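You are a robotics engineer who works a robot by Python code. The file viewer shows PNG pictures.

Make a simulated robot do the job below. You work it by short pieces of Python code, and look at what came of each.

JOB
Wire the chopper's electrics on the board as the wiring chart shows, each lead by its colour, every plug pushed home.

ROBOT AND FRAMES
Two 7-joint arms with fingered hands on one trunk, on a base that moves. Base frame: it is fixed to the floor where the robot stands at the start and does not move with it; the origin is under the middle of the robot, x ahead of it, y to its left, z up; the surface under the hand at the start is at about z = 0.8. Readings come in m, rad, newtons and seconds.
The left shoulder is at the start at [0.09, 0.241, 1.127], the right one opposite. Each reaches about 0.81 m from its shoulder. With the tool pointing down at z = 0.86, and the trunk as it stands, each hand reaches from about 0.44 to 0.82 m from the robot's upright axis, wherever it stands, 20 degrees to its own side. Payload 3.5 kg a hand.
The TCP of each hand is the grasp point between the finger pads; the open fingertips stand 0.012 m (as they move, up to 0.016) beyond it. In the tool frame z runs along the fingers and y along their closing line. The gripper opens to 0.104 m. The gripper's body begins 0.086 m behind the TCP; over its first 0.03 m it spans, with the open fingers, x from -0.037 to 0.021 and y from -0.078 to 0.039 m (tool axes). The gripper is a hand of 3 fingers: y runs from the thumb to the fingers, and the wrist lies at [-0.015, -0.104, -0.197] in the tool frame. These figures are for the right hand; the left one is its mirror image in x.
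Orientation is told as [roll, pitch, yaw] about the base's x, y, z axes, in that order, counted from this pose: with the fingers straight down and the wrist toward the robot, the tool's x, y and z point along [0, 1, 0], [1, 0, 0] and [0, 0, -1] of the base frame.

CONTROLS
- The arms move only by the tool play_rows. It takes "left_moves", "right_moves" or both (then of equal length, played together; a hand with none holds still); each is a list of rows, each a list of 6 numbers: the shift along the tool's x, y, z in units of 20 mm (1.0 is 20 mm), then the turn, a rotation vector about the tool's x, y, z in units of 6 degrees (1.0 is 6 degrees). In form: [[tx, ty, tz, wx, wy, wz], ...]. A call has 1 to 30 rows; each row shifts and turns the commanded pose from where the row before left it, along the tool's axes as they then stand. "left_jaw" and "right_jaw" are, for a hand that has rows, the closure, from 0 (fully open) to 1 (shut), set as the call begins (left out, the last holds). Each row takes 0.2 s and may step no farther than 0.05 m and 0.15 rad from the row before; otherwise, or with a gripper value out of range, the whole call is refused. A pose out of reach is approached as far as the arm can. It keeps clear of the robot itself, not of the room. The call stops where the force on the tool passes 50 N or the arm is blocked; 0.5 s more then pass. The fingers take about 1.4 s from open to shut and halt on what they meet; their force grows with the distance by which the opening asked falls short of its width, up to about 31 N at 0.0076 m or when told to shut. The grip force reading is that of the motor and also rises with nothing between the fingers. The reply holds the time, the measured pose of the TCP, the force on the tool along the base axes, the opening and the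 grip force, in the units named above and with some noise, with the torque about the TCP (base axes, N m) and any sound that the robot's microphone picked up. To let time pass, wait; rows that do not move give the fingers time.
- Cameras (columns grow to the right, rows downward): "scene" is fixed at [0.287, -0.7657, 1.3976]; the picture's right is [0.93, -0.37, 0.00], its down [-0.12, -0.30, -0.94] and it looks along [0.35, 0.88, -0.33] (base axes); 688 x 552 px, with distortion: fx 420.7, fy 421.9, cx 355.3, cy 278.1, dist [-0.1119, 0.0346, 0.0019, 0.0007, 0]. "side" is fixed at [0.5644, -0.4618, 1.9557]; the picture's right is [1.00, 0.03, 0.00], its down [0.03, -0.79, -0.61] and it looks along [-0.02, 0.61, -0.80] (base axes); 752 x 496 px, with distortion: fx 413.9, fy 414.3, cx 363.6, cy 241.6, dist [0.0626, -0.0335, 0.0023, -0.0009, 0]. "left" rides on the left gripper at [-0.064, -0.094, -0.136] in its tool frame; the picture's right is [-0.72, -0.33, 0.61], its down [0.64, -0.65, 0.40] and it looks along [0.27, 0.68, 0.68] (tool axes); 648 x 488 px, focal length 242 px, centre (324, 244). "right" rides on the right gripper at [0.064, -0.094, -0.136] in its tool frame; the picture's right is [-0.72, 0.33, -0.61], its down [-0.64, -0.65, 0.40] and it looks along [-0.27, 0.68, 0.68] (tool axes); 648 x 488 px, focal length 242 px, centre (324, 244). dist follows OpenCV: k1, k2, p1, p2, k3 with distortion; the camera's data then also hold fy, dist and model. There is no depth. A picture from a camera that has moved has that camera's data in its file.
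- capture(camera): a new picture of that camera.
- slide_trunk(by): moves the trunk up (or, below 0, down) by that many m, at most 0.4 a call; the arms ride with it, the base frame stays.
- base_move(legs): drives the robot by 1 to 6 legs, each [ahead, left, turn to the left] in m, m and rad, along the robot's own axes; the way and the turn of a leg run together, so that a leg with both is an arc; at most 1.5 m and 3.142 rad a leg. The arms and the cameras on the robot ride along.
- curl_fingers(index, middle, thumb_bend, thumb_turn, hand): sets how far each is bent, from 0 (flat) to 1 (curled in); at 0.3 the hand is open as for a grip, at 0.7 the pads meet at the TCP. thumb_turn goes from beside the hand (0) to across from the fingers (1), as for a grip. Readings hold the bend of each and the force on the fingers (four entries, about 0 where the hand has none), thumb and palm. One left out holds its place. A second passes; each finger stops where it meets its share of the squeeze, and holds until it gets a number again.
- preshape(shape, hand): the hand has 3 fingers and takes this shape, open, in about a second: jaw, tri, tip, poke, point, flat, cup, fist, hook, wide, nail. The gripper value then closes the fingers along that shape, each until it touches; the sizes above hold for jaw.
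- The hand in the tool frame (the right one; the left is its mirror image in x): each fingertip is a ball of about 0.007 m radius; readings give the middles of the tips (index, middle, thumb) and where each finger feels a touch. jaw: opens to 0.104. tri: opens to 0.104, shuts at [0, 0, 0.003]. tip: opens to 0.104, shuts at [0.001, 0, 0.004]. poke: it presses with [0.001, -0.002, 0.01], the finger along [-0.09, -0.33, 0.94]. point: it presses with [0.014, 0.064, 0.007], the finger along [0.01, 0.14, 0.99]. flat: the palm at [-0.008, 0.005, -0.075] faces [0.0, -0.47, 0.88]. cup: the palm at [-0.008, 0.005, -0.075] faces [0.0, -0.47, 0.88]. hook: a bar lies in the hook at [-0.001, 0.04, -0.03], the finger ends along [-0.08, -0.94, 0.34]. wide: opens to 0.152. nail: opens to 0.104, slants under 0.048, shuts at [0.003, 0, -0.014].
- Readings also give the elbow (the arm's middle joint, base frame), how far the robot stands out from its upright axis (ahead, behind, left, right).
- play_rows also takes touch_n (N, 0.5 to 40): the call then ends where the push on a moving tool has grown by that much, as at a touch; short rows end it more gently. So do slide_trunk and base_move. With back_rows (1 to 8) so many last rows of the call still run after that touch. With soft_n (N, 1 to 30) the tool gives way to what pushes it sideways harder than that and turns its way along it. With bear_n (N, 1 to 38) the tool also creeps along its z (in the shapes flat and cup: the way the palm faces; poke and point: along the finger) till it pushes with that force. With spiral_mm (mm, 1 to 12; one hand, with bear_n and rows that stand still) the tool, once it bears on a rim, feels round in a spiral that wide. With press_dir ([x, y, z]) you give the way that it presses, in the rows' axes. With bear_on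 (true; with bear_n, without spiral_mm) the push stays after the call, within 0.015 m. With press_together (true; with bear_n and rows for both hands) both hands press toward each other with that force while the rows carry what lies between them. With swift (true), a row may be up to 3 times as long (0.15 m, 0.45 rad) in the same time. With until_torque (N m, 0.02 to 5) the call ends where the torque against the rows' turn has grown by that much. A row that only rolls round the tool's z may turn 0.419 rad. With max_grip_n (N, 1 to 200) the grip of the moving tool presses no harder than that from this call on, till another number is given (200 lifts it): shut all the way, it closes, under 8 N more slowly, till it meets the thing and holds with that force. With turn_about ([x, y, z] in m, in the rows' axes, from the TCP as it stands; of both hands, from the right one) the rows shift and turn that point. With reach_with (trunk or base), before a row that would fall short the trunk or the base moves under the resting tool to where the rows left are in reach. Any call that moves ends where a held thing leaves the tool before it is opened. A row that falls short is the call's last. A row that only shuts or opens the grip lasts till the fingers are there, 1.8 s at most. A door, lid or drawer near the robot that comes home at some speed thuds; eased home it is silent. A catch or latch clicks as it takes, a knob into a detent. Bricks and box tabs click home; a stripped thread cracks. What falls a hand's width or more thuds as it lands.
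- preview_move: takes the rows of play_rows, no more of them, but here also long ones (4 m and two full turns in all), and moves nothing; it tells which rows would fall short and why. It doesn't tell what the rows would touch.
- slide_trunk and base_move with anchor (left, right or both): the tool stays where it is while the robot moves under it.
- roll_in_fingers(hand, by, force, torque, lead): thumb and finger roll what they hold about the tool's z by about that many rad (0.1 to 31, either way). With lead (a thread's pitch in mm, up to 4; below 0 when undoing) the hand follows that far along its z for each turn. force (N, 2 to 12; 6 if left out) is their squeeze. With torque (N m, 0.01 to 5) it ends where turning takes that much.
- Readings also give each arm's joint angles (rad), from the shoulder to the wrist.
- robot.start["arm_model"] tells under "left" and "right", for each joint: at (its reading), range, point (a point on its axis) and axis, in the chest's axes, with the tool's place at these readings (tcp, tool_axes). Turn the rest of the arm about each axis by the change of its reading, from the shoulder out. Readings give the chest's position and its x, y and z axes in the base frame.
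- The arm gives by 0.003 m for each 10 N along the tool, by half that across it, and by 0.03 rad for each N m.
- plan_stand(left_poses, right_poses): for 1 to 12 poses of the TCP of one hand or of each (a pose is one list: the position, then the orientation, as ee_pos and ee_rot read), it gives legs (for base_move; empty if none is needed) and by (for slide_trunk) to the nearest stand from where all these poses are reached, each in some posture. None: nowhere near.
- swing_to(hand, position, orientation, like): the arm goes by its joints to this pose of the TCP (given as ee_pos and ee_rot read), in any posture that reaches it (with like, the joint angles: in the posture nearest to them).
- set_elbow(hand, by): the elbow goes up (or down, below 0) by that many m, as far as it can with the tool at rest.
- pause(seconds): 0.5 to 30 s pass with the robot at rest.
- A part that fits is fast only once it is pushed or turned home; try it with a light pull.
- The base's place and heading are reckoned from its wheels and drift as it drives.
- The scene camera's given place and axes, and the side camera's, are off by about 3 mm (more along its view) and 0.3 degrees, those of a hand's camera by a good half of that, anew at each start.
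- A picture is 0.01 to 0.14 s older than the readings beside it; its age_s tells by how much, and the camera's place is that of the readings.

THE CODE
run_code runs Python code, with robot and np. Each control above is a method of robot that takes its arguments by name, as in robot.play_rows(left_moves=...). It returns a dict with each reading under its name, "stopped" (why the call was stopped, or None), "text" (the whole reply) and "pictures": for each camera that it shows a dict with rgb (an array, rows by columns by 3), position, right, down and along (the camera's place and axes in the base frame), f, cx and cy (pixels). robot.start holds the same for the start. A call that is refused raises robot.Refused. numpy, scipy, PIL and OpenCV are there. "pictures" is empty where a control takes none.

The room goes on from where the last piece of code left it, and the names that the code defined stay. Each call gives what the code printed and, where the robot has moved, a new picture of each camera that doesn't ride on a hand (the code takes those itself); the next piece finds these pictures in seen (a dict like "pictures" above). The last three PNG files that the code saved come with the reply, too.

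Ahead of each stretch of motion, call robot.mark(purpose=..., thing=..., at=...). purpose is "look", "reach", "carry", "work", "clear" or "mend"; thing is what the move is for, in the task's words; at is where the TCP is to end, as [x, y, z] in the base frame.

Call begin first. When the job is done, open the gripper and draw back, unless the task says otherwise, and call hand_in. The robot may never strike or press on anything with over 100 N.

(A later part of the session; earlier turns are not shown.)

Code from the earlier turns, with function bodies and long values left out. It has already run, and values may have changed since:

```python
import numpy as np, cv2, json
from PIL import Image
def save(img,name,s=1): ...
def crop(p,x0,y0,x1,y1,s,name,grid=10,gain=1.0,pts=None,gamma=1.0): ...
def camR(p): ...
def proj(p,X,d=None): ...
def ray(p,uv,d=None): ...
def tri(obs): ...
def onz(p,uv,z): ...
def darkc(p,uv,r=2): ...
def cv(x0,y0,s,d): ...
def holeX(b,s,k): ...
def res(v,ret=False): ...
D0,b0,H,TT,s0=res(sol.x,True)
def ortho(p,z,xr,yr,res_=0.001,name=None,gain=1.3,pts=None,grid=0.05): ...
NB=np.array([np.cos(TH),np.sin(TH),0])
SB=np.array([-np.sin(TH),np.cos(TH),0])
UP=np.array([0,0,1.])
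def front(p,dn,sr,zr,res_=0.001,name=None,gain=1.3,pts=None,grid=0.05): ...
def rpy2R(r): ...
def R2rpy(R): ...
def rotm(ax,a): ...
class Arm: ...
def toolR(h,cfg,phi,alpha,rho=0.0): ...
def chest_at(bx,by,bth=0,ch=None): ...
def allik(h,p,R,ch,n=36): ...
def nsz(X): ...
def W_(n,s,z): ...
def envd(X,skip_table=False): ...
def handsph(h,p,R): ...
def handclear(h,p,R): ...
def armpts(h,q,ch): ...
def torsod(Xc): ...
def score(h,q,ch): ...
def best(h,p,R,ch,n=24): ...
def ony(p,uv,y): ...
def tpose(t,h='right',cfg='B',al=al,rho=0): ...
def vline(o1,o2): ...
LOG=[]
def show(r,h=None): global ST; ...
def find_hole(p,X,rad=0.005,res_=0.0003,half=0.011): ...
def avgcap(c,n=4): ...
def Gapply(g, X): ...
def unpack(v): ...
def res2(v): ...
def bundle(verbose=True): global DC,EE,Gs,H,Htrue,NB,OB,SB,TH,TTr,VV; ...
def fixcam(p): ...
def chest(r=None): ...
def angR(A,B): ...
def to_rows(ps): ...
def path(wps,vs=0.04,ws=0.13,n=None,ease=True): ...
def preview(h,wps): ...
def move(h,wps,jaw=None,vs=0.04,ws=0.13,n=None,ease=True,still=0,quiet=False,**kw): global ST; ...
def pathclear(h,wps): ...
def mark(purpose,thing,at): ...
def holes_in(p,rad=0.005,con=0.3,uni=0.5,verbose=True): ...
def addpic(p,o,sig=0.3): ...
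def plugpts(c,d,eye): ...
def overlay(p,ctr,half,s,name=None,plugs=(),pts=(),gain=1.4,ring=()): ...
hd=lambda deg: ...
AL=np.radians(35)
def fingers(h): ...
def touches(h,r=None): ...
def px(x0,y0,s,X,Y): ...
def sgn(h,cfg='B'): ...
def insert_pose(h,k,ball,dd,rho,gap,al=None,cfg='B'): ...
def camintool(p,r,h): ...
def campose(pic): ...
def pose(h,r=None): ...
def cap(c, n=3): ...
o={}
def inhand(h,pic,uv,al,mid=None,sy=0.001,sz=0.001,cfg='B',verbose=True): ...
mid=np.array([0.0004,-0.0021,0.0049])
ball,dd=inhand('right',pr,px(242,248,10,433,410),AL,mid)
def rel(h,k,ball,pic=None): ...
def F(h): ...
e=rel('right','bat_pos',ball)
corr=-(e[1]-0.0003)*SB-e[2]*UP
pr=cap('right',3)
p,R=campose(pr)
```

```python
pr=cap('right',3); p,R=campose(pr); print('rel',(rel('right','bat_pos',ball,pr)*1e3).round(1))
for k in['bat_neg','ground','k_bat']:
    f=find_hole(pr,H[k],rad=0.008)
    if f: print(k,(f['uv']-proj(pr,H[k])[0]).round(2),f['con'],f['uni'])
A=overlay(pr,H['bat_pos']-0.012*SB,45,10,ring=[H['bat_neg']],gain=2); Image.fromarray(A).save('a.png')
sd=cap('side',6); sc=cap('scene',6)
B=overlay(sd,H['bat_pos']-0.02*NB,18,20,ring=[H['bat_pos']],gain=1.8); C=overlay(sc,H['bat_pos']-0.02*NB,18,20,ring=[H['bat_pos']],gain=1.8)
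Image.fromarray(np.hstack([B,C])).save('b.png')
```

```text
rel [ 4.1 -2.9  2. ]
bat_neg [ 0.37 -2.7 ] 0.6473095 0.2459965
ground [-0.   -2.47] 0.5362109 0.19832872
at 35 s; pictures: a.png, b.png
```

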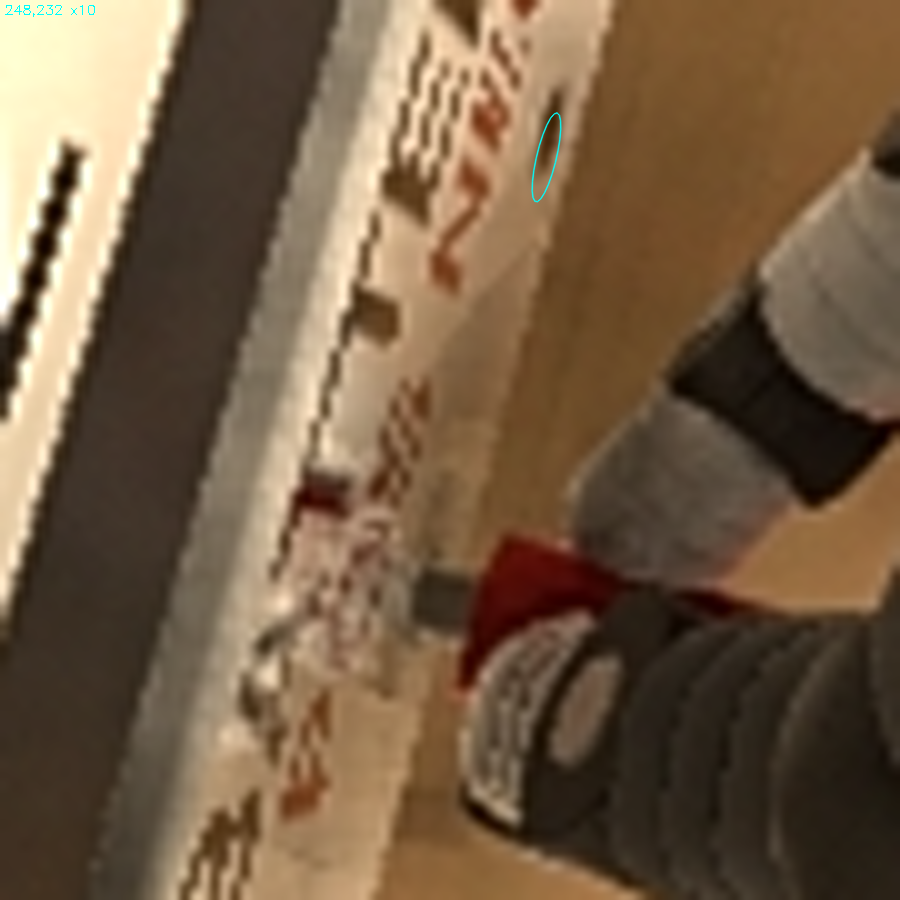

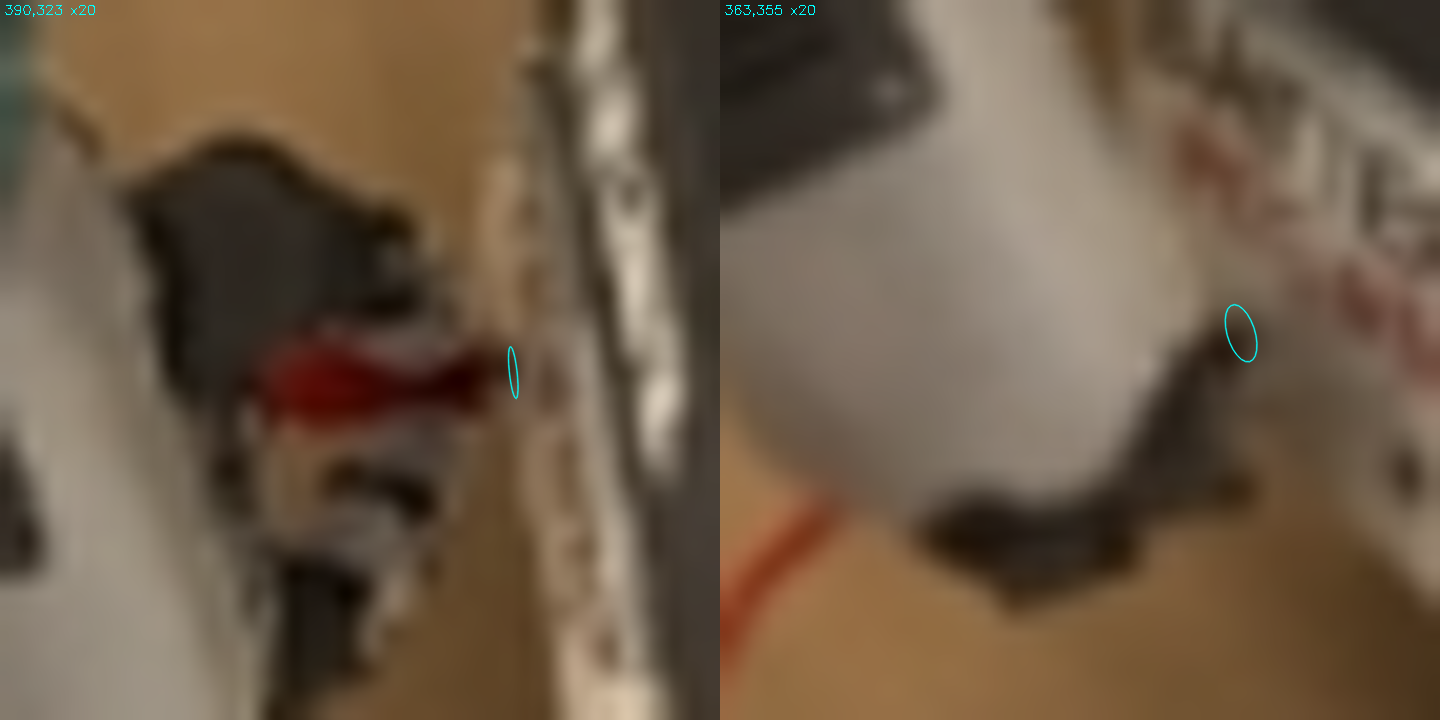

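```python
def step(h,dn=0,ds=0,dz=0,n=2,still=2,**kw):
    global ST
    p,R=pose(h); v=dn*NB+ds*SB+dz*UP
    r=robot.play_rows(**{h+'_moves':[[float(x) for x in R.T@v/0.02/n]+[0.,0.,0.]]*n+[[0.]*6]*still},**kw); ST=r; LOG.append({k:v for k,v in r.items() if k!='pictures'})
    known=('left','right','trunk','robot x','stands','chest','time')
    print('F',F(h),'gf',r[h+'_finger_force'],'w',r[h+'_gripper_width'],[l for l in r['text'].split('\n') if not l.startswith(known)])
    return r
ims=[]
for i in range(3):
    f=F('right')
    r=step('right',0.002,0.0003*f[1],0.0003*f[2],right_jaw=1.0,max_grip_n=24)
    pr=cap('right',2); print('  rel',(rel('right','bat_pos',ball,pr)*1e3).round(1),touches('right'))
    p,R=campose(pr); ims.append(overlay(pr,p+R@ball,22,11,gain=2))
    if F('right')[0]<-14 or 'click' in r['text']: break
Image.fromarray(np.hstack(ims)).save('a.png')
```

```text
F [-6.  -4.9  5.2] gf 24.4 w 0.0014 []
  rel [ 5.6 -2.5  3. ] [array([-0.0026,  0.0023,  0.0089]), None, array([-0.0027, -0.0069,  0.0092])]
F [-6.1 -2.8  3.8] gf 23.8 w 0.0016 []
  rel [ 8.3 -4.6  5. ] [array([-0.0035,  0.0032,  0.009 ]), None, array([-0.0044, -0.0065,  0.0078])]
F [-0.9 -2.9  3.2] gf 5.1 w 0.0021 []
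  rel [10.7 -5.4  6. ] [array([-0.0015,  0.0008,  0.0064]), None, array([-0.002 , -0.0041,  0.0052])]
at 39 s; pictures: scene, side, a.png
```

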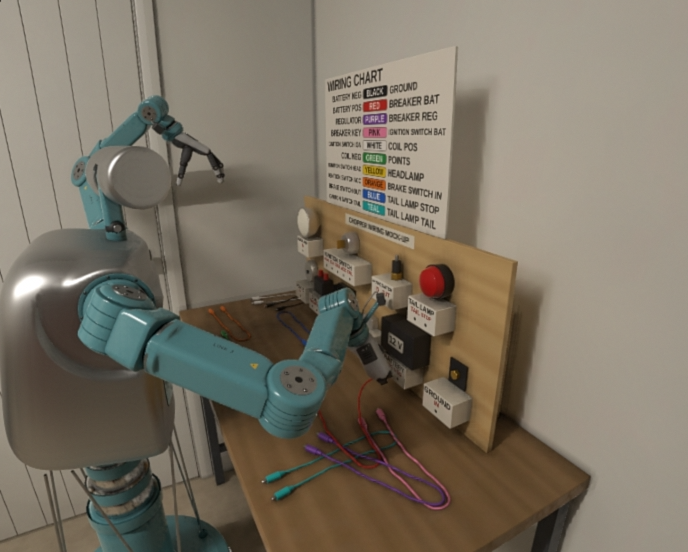

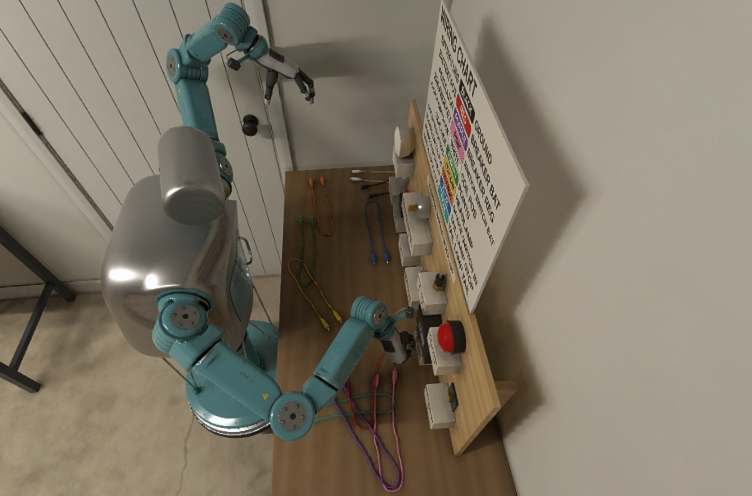

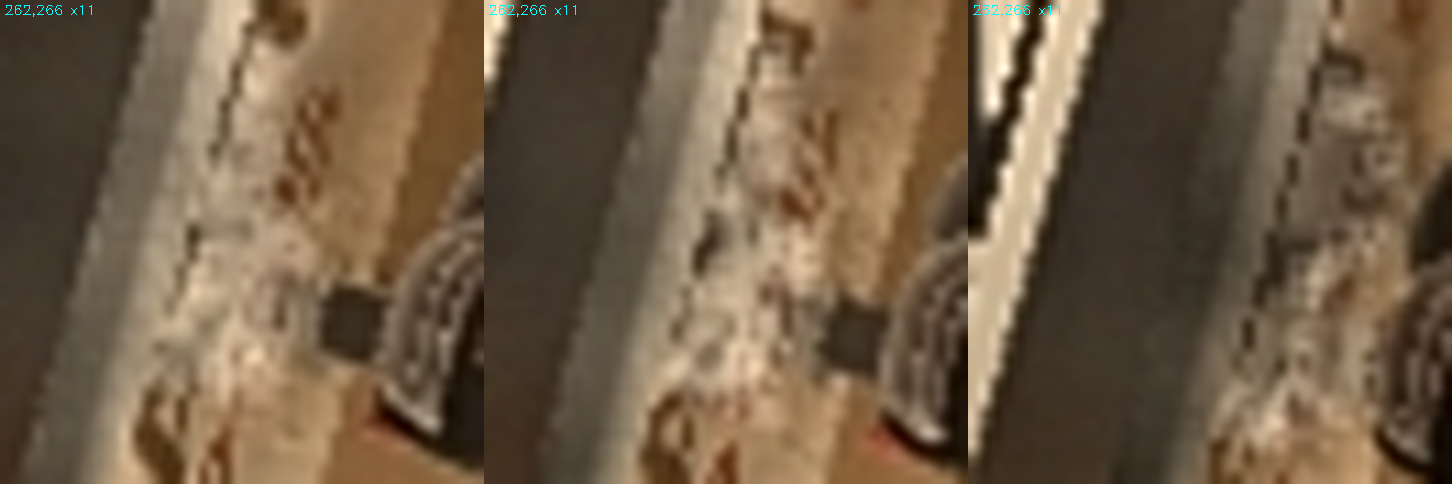

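```python
pr=cap('right',3); crop(pr,230,220,400,360,6,'a.png',gain=2,grid=20)
sd=cap('side',6); sc=cap('scene',6)
B=overlay(sd,H['bat_pos']-0.03*NB,24,15,ring=[H['bat_pos']],gain=1.8); C=overlay(sc,H['bat_pos']-0.03*NB,24,15,ring=[H['bat_pos']],gain=1.8)
Image.fromarray(np.hstack([B,C])).save('b.png')
show(ST,'right')
```

```text
t 39.1 stopped None
right pos [0.6816, 0.0153, 0.8669] rot [0.588, 0.615, -1.549] F [-0.6, -3.0, 3.2] T [-0.01, 0.01, -0.01] w 0.0021 gf 5.1
   tips [[0.002, 0.0014, 0.0032], [-0.0078, -0.0042, -0.0545], [-0.0003, -0.0077, 0.001]] ff [4.5, 0.1, 0.0, 0.1, 4.2, 0.1] q [1.251, 0.679, -1.101, 1.737, -2.393, 1.595, -0.239] elb [0.4008, -0.2176, 1.0154]
   >> ["right joints allow a turn about the tool's z of: [4.538, -0.698]"]
at 39 s; pictures: a.png, b.png
```

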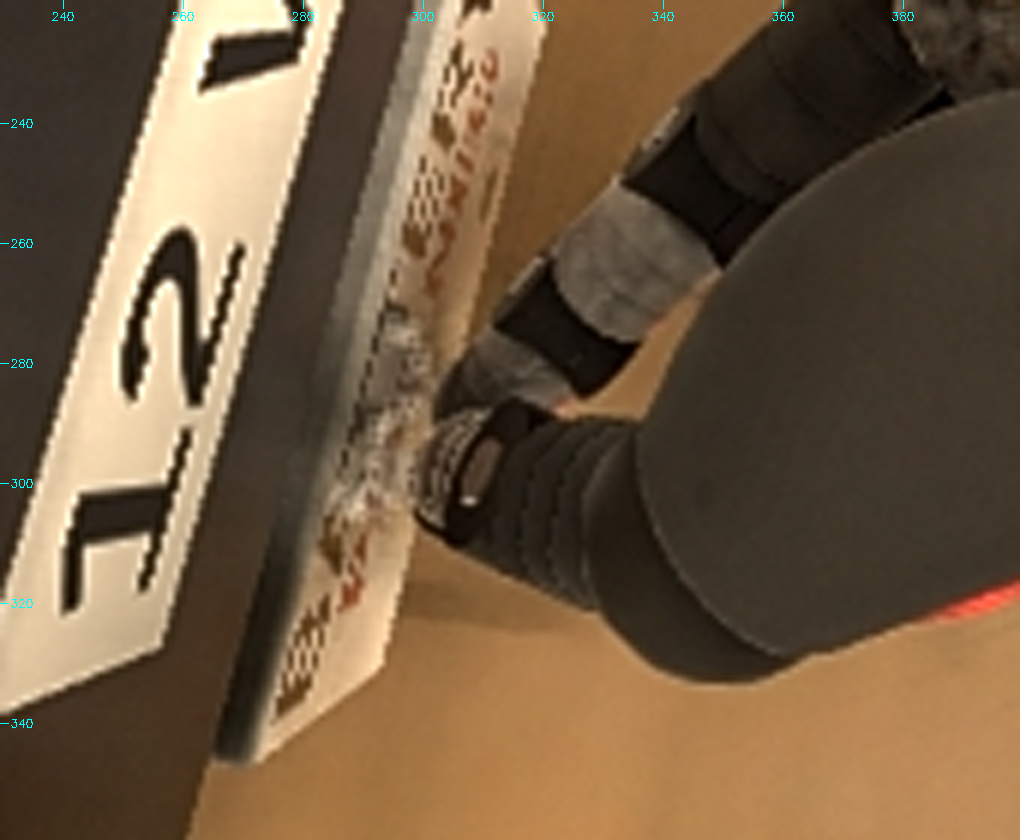

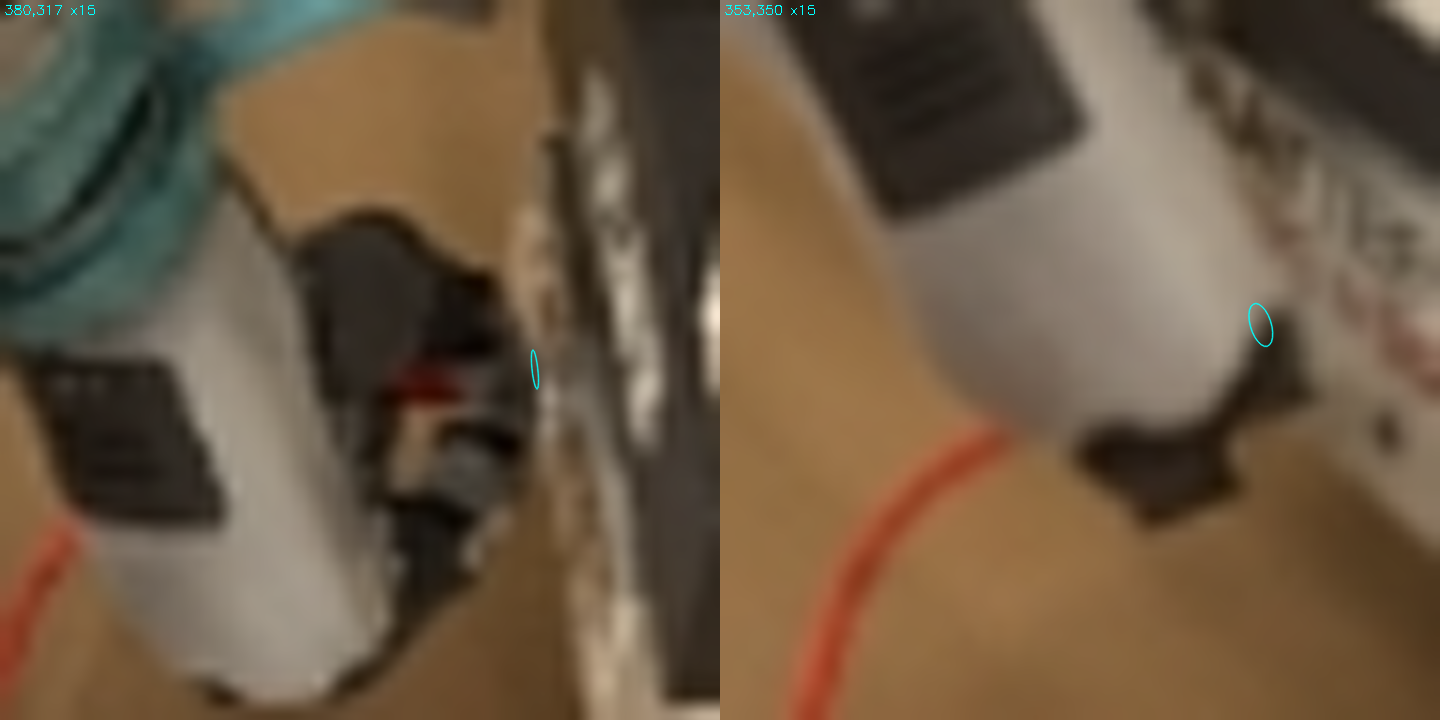

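```python
p,R=pose('right')
mark('mend','red lead plug in BATTERY POS',p-0.012*NB)
rows=[[0.]*6]*2+to_rows(path([(p,R),(p-0.013*NB,R)],n=3,ease=False))
r=robot.play_rows(right_moves=rows,right_jaw=0.74); show(r,'right')
pr=cap('right',3); p,R=campose(pr); print('rel',(rel('right','bat_pos',ball,pr)*1e3).round(1))
for k in['bat_neg','ground','k_bat']:
    f=find_hole(pr,H[k],rad=0.008)
    if f: print(k,(f['uv']-proj(pr,H[k])[0]).round(2),f['con'],f['uni'])
overlay(pr,H['bat_pos']-0.015*NB,45,10,'a.png',plugs=[(H['bat_pos']-0.018*NB,NB)],ring=[H['bat_pos'],H['bat_neg']],gain=2);
```

```text
t 41.5 stopped None
right pos [0.6692, 0.0149, 0.8667] rot [0.584, 0.614, -1.548] F [0.5, -0.5, 0.0] T [0.02, 0.03, -0.02] w 0.0273 gf 0.0
   tips [[0.0, 0.0201, 0.0044], [-0.008, -0.003, -0.0468], [-0.0007, -0.0223, 0.0032]] ff [0.1, 0.0, 0.0, 0.0, 0.1, 0.0] q [1.234, 0.7, -1.105, 1.796, -2.396, 1.613, -0.209] elb [0.3943, -0.219, 1.014]
   >> ["right joints allow a turn about the tool's z of: [4.363, -0.698]"]
rel [-2.  -3.7  3.8]
bat_neg [ 0.48 -1.4 ] 0.7111756 0.25767225
ground [-0.11 -1.2 ] 0.6028448 0.1539612
at 41 s; pictures: scene, side, a.png
```

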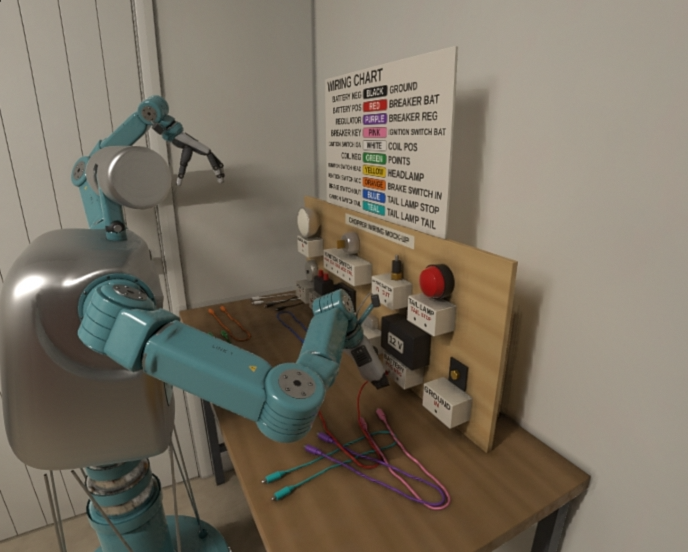

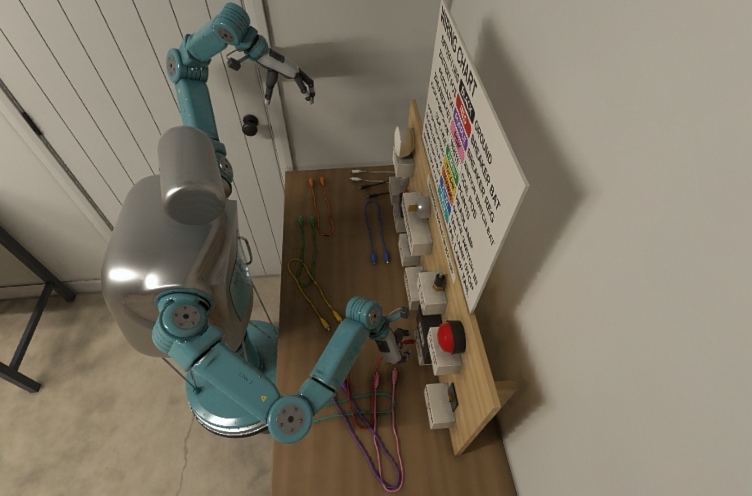

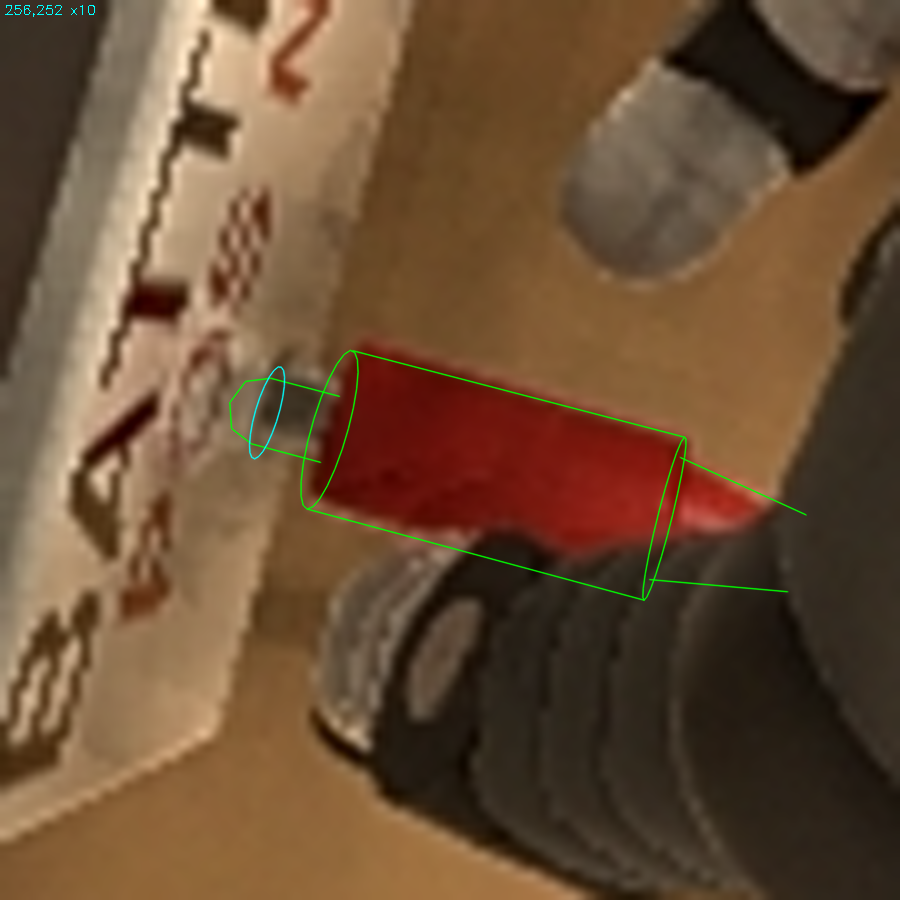

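```python
print([[l for l in x['text'].split('\n') if not l.startswith(('left','right','trunk','robot x','stands','chest','time','stopped'))] for x in LOG])
p,R=pose('right')
cpt=H['bat_pos']-0.0009*SB-0.023*NB
tg=cpt-R@np.array([0,-0.001,-0.001]); print('shift',((tg-p)@np.array([NB,SB,UP]).T*1e3).round(1))
r=move('right',[(tg,R)],vs=0.004,ease=False,quiet=True)
r=robot.play_rows(right_moves=[[0.]*6]*4,right_jaw=1.0,max_grip_n=18); show(r,'right'); print(touches('right'),F('right'))
pr=cap('right',3); p,R=campose(pr)
overlay(pr,H['bat_pos']-0.015*NB,40,10,'a.png',plugs=[(H['bat_pos']-0.018*NB,NB)],ring=[H['bat_pos'],H['bat_neg']],gain=2);
```

```text
[[], [], [], [], [], [], [], [], [], [], [], [], []]
shift [ 2.3  5.7 -7.4]
t 44.5 stopped None
right pos [0.6716, 0.0228, 0.8589] rot [0.584, 0.615, -1.548] F [0.7, -0.5, 0.2] T [0.0, 0.01, 0.01] w 0.008 gf 17.6
   tips [[0.0011, 0.011, 0.0039], [-0.0084, -0.0029, -0.0548], [0.0005, -0.0098, 0.0024]] ff [17.1, 0.1, 0.0, 0.1, 16.6, 0.0] q [1.229, 0.677, -1.115, 1.775, -2.412, 1.602, -0.202] elb [0.3957, -0.2185, 1.0094]
   >> ["right joints allow a turn about the tool's z of: [4.363, -0.698]"]
[array([0.0014, 0.0074, 0.003 ]), None, array([ 0.0006, -0.0051,  0.0018])] [ 0.6 -0.6  0.2]
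at 45 s; pictures: scene, side, a.png
```

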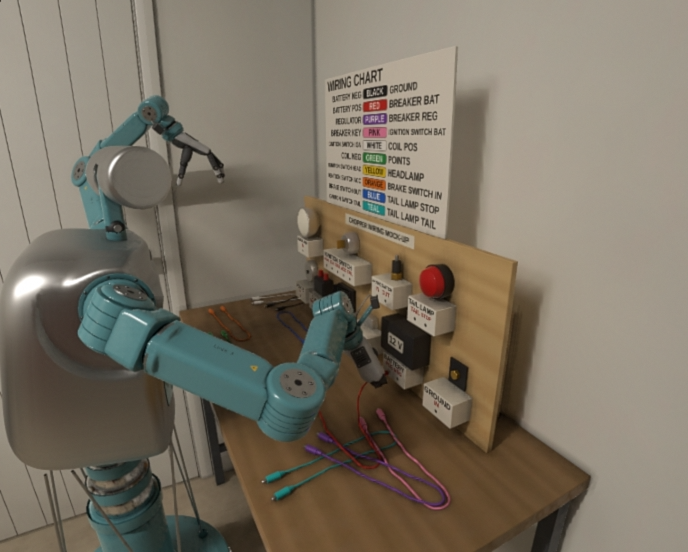

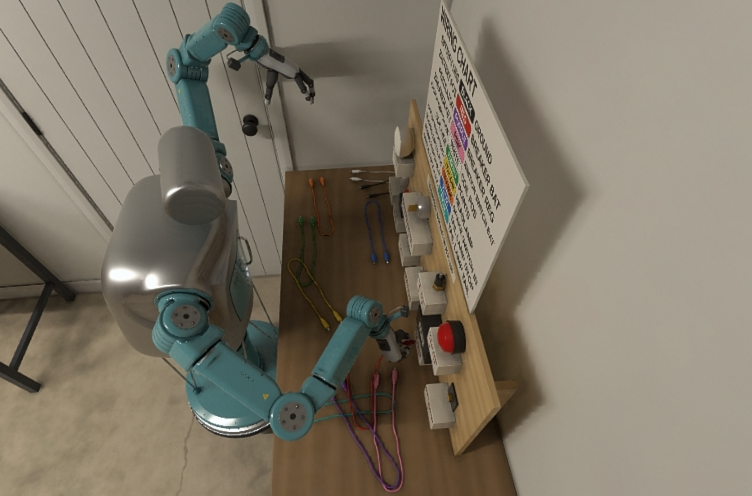

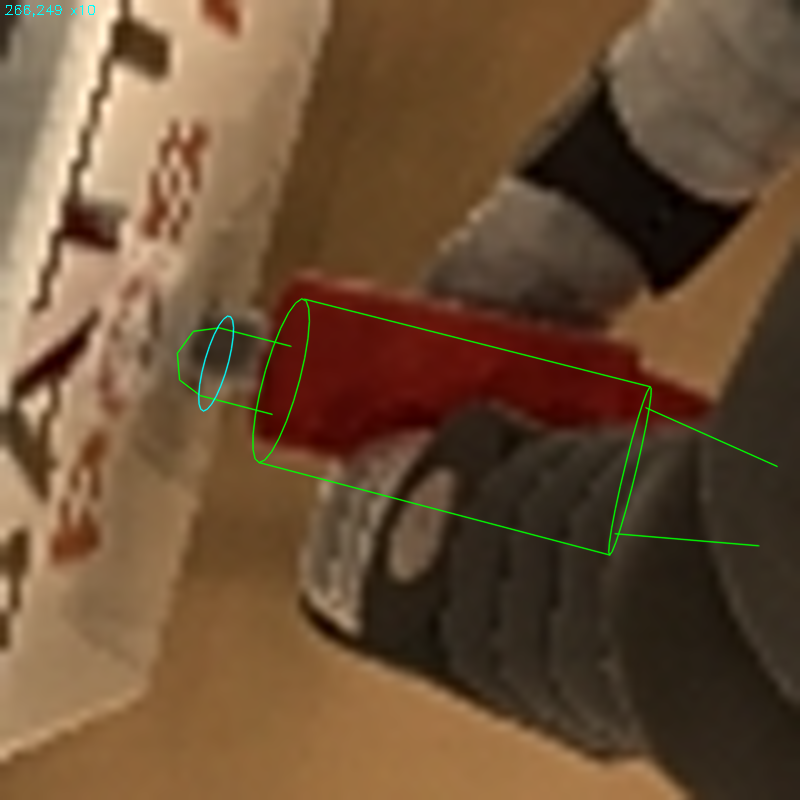

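```python
p,R=pose('right')
mark('work','red lead plug into BATTERY POS',p+0.005*NB)
ims=[]
for i in range(4):
    r=step('right',0.004,n=2,still=2,touch_n=20)
    pr=cap('right',2); p2,R=campose(pr); print('  adv',((p2-p)@np.array([NB,SB,UP]).T*1e3).round(1),touches('right'))
    ims.append(overlay(pr,p2+R@np.array([0.012,0,0.008]),24,8,gain=2))
    if F('right')[0]<-17 or 'click' in r['text'] or r['stopped'] or (p2-p)@NB>0.011: break
Image.fromarray(np.hstack(ims)).save('a.png')
```

```text
F [-6.  -0.   0.4] gf 17.9 w 0.008 []
  adv [ 0.8  0.1 -0.4] [array([0.0008, 0.0066, 0.0039]), None, array([ 0.0005, -0.0057,  0.0015])]
F [-11.    0.8   0. ] gf 17.9 w 0.008 []
  adv [ 1.9 -0.1  0. ] [array([0.0009, 0.0074, 0.0026]), None, array([ 0.0005, -0.0047,  0.0018])]
F [-16.    1.4   0. ] gf 17.6 w 0.008 []
  adv [ 1.7  0.9 -0.6] [array([0.    , 0.0067, 0.0034]), None, array([-0.0007, -0.0035,  0.001 ])]
F [-11.3   2.7  -0.6] gf 17.7 w 0.0071 []
  adv [ 9.1  1.3 -2.1] [array([-0.0002,  0.0068,  0.0022]), None, array([-0.0045, -0.0039,  0.0011])]
at 49 s; pictures: scene, side, a.png
```

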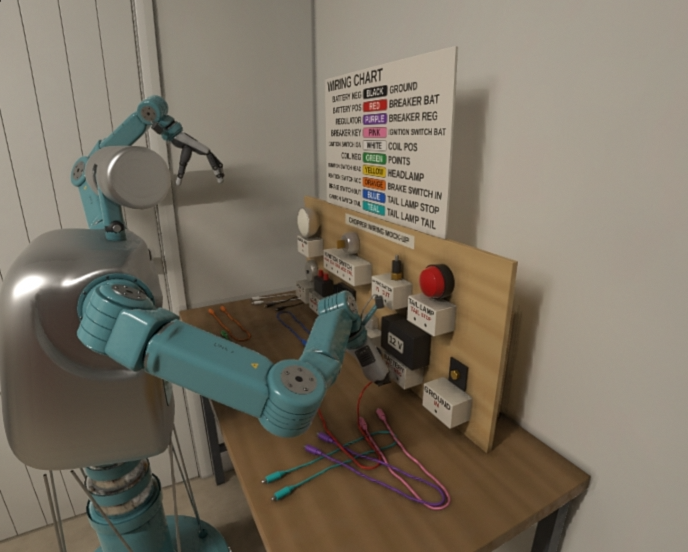

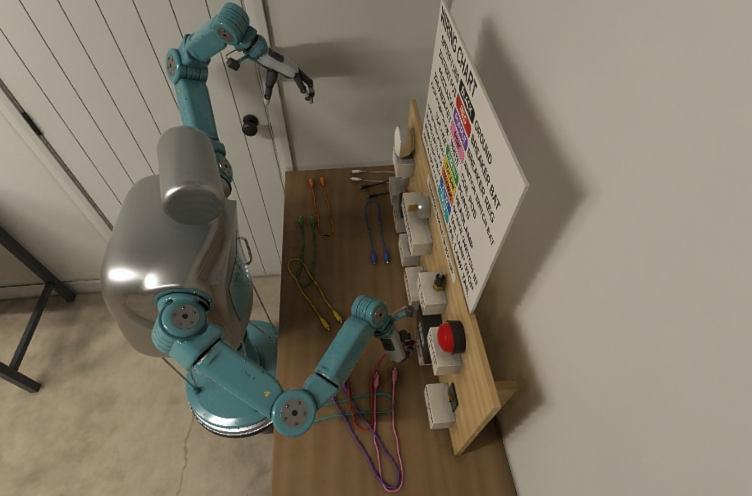

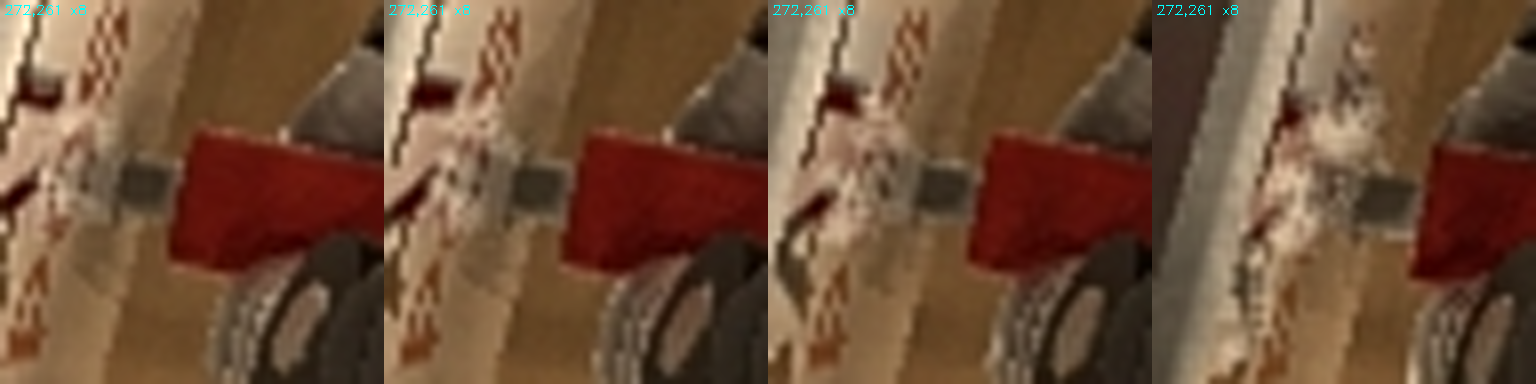

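```python
p,R=pose('right'); ims=[]
for dn in(-0.008,-0.004):
    r=step('right',dn,n=3,still=2)
    pr=cap('right',2); p2,R=campose(pr); print('  adv',((p2-p)@np.array([NB,SB,UP]).T*1e3).round(1),touches('right'))
    ims.append(overlay(pr,p2+R@np.array([0.010,0,0.006]),30,11,gain=2))
Image.fromarray(np.hstack(ims)).save('a.png')
```

```text
F [-0.2  4.2 -1.2] gf 17.8 w 0.0074 []
  adv [-3.9  0.4  1.5] [array([ 0.0017,  0.0069, -0.0002]), None, array([ 0.0009, -0.0032, -0.001 ])]
F [4.6 4.5 0.5] gf 18.0 w 0.0071 []
  adv [-4.7  1.1 -1.1] [array([ 0.0046,  0.0062, -0.0029]), None, array([ 0.0015, -0.0027, -0.0064])]
at 51 s; pictures: scene, side, a.png
```

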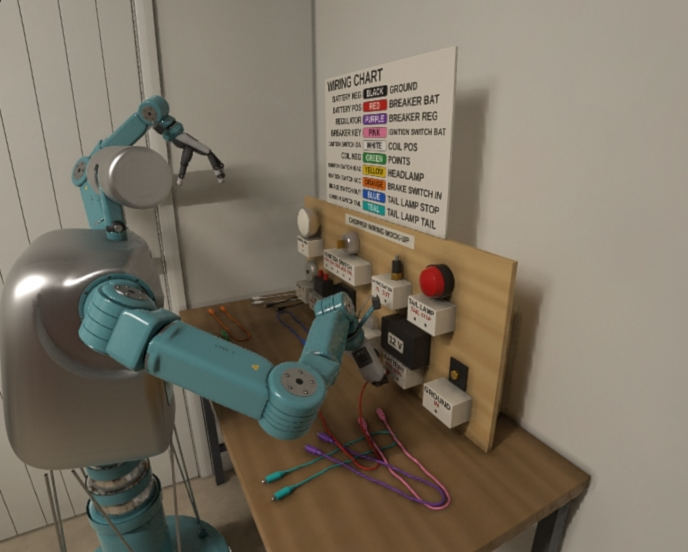

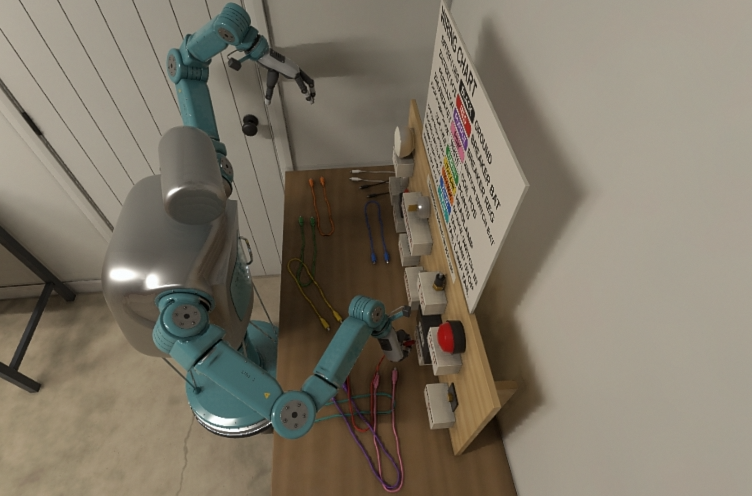

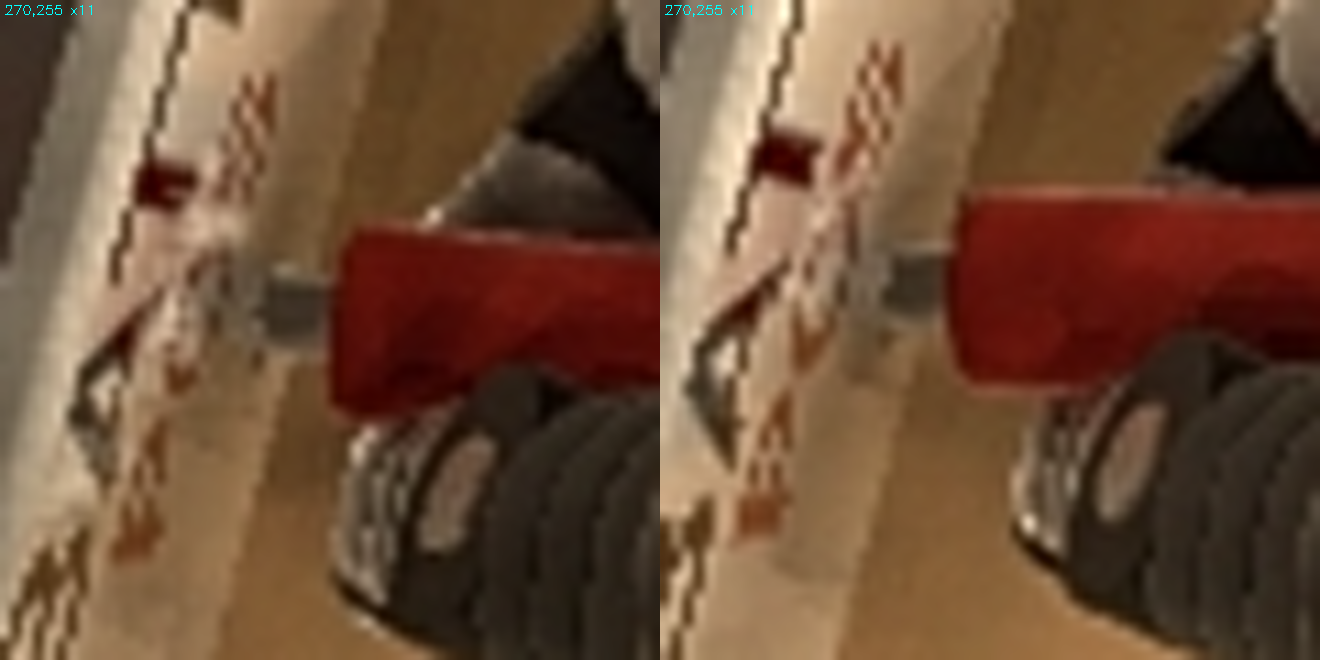

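```python
r=robot.play_rows(right_moves=[[0.]*6]*2,right_jaw=0.74); show(r,'right')
pr=cap('right',3); p,R=campose(pr)
for k in['bat_neg','ground','k_bat']:
    f=find_hole(pr,H[k],rad=0.008)
    if f: print(k,(f['uv']-proj(pr,H[k])[0]).round(2),f['con'],f['uni'])
overlay(pr,H['bat_pos']-0.015*NB,40,11,'a.png',plugs=[(H['bat_pos']-0.018*NB,NB)],ring=[H['bat_neg']],gain=2);
```

```text
t 53.5 stopped None
right pos [0.6749, 0.0252, 0.8554] rot [0.573, 0.615, -1.552] F [-0.5, 0.0, 0.5] T [0.02, 0.0, 0.01] w 0.0259 gf 0.0
   tips [[-0.0002, 0.0211, 0.0038], [-0.0092, -0.0032, -0.0467], [0.0003, -0.0212, 0.0032]] ff [0.0, 0.1, 0.0, 0.0, 0.1, 0.0] q [1.232, 0.66, -1.121, 1.744, -2.409, 1.592, -0.215] elb [0.4003, -0.2142, 1.0087]
   >> ["right joints allow a turn about the tool's z of: [4.363, -0.698]"]
bat_neg [ 1.43 -0.6 ] 0.67338055 0.2212456
ground [ 1.09 -0.63] 0.53691113 0.28246242
at 54 s; pictures: scene, side, a.png
```

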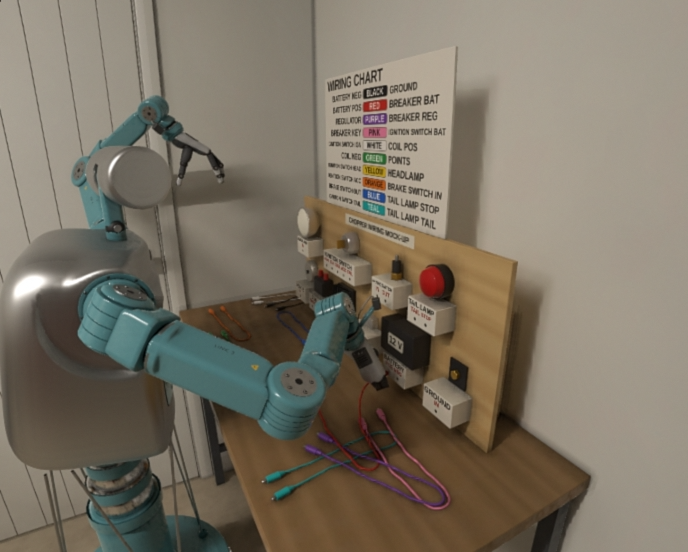

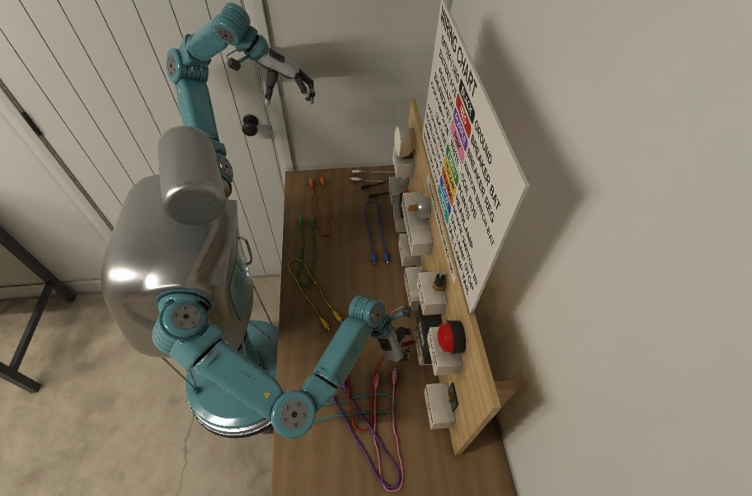

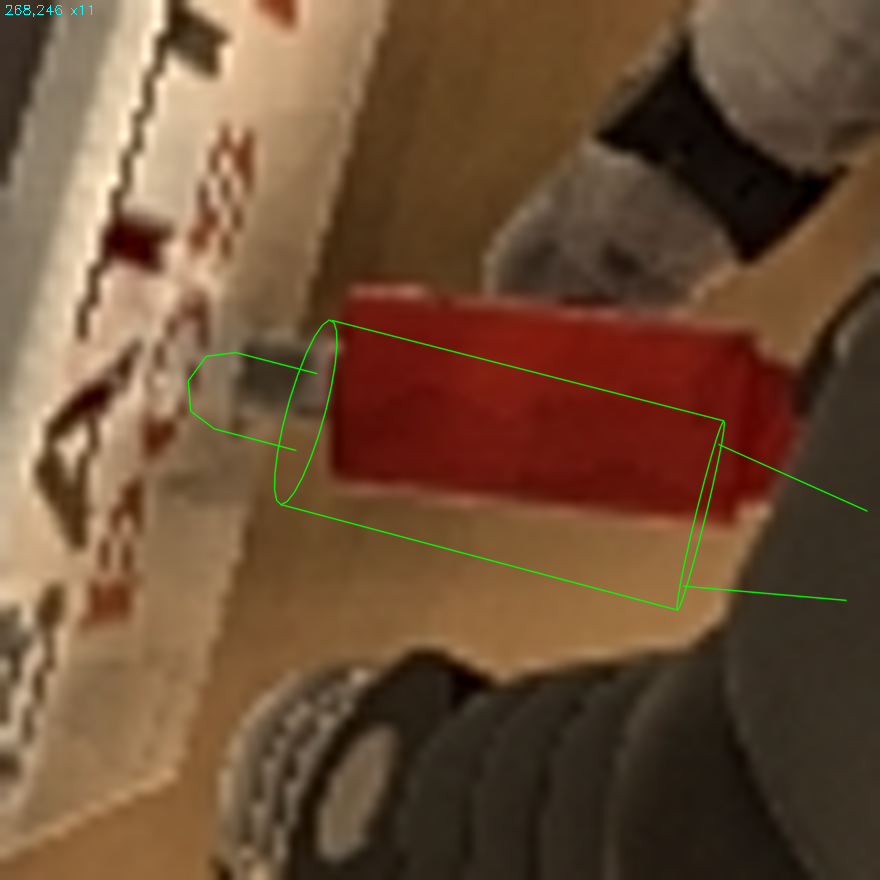

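```python
sd=cap('side',8); sc=cap('scene',8); pl=cap('left',6)
B=overlay(sd,H['bat_pos']-0.025*NB,16,20,plugs=[(H['bat_pos']-0.019*NB,NB)],gain=1.8); C=overlay(sc,H['bat_pos']-0.025*NB,16,20,plugs=[(H['bat_pos']-0.019*NB,NB)],gain=1.8)
Image.fromarray(np.hstack([B,C])).save('a.png')
overlay(pl,H['bat_pos']-0.025*NB,25,14,'b.png',plugs=[(H['bat_pos']-0.019*NB,NB)],gain=1.8);
crop(pr,0,0,648,488,1.5,'c.png',grid=0,gain=1.5)
```

```text
at 54 s; pictures: a.png, b.png, c.png
```

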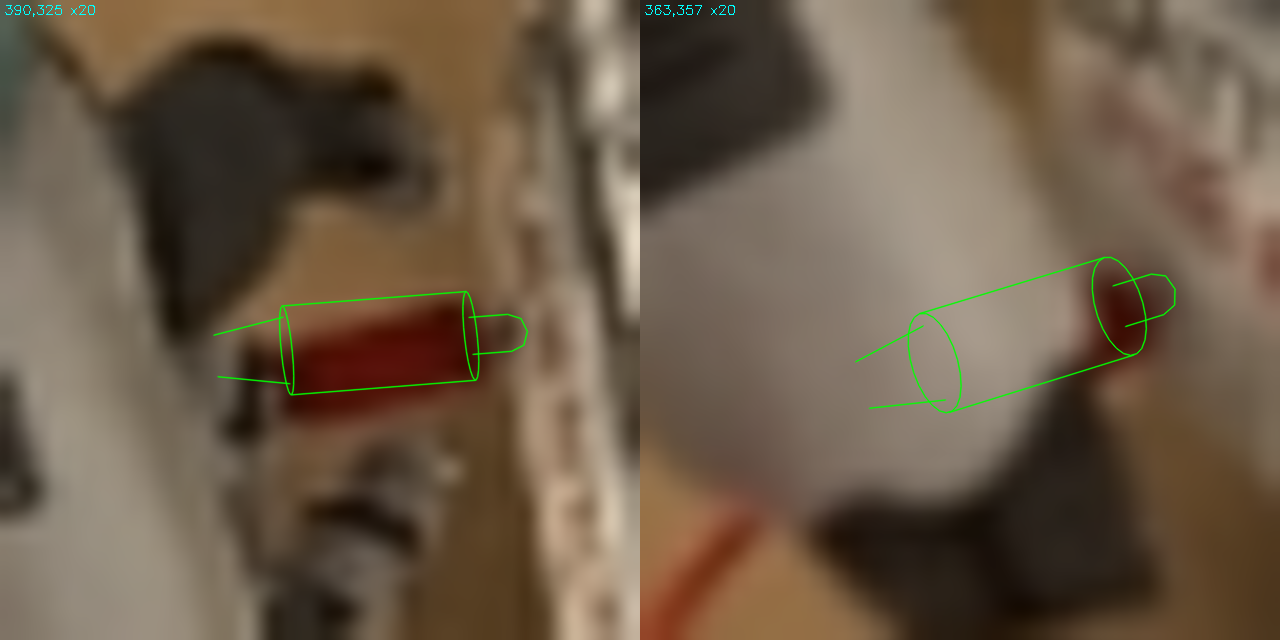

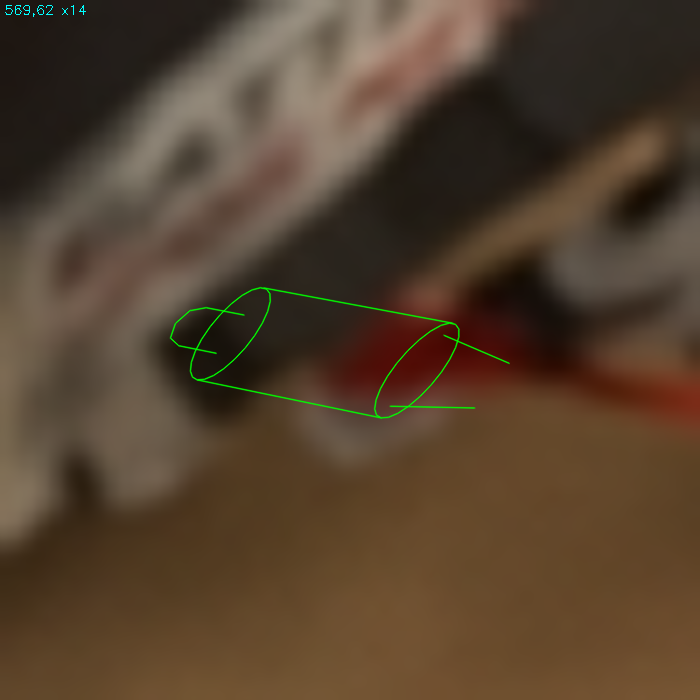

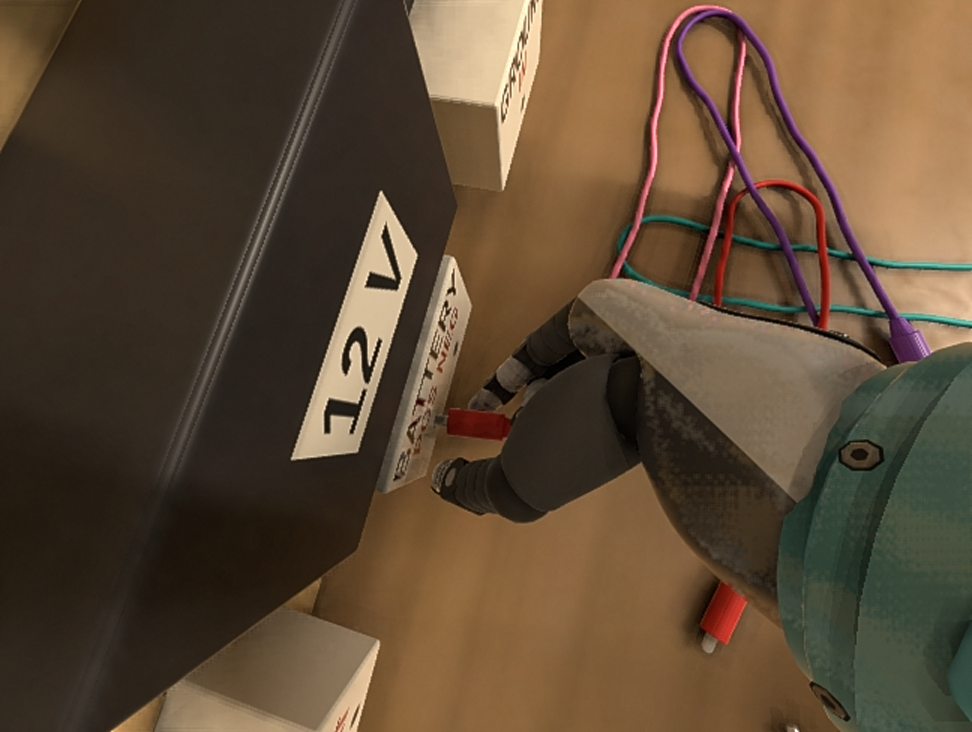

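```python
dpx=np.array([1.3,-0.6])
obs=[(pr,px(268,246,11,742,428)-dpx),(sd,px(390,325,20,288,385)),(pl,px(569,62,14,450,345))]
X=tri(obs); print('rear',((nsz(X)-nsz(H['bat_pos']))*1e3).round(1),[(proj(p_,X)[0]-uv).round(2) for p_,uv in obs])
X2=tri(obs[:2]); print('rear2',((nsz(X2)-nsz(H['bat_pos']))*1e3).round(1))
p,R=pose('right'); print('rear in tool',(R.T@(X-p)).round(4),'u',(R@np.array([np.sin(AL),0,-np.cos(AL)])).round(2), 'tcp rel',((nsz(p)-nsz(H['bat_pos']))*1e3).round(1))
Xf=H['bat_pos']-0.006*NB; dpl=Xf+0.008*NB-X; dpl/=np.linalg.norm(dpl)
A=overlay(pr,H['bat_pos']-0.015*NB,35,9,plugs=[(X+0.013*dpl,dpl)],gain=2); B=overlay(pl,H['bat_pos']-0.025*NB,21,15,plugs=[(X+0.013*dpl,dpl)],gain=1.8)
Image.fromarray(np.hstack([A,B])).save('a.png')
```

```text
rear [[-31.9  -5.   -0.3]] [array([0.65, 0.45]), array([0.22, 0.02]), array([ 0.08, -0.01])]
rear2 [[-32.   -5.1  -0.1]]
rear in tool [-0.0045  0.0039 -0.0146] u [ 0.05 -0.58  0.82] tcp rel [[-19.4   2.7  -6.1]]
at 54 s; pictures: a.png
```

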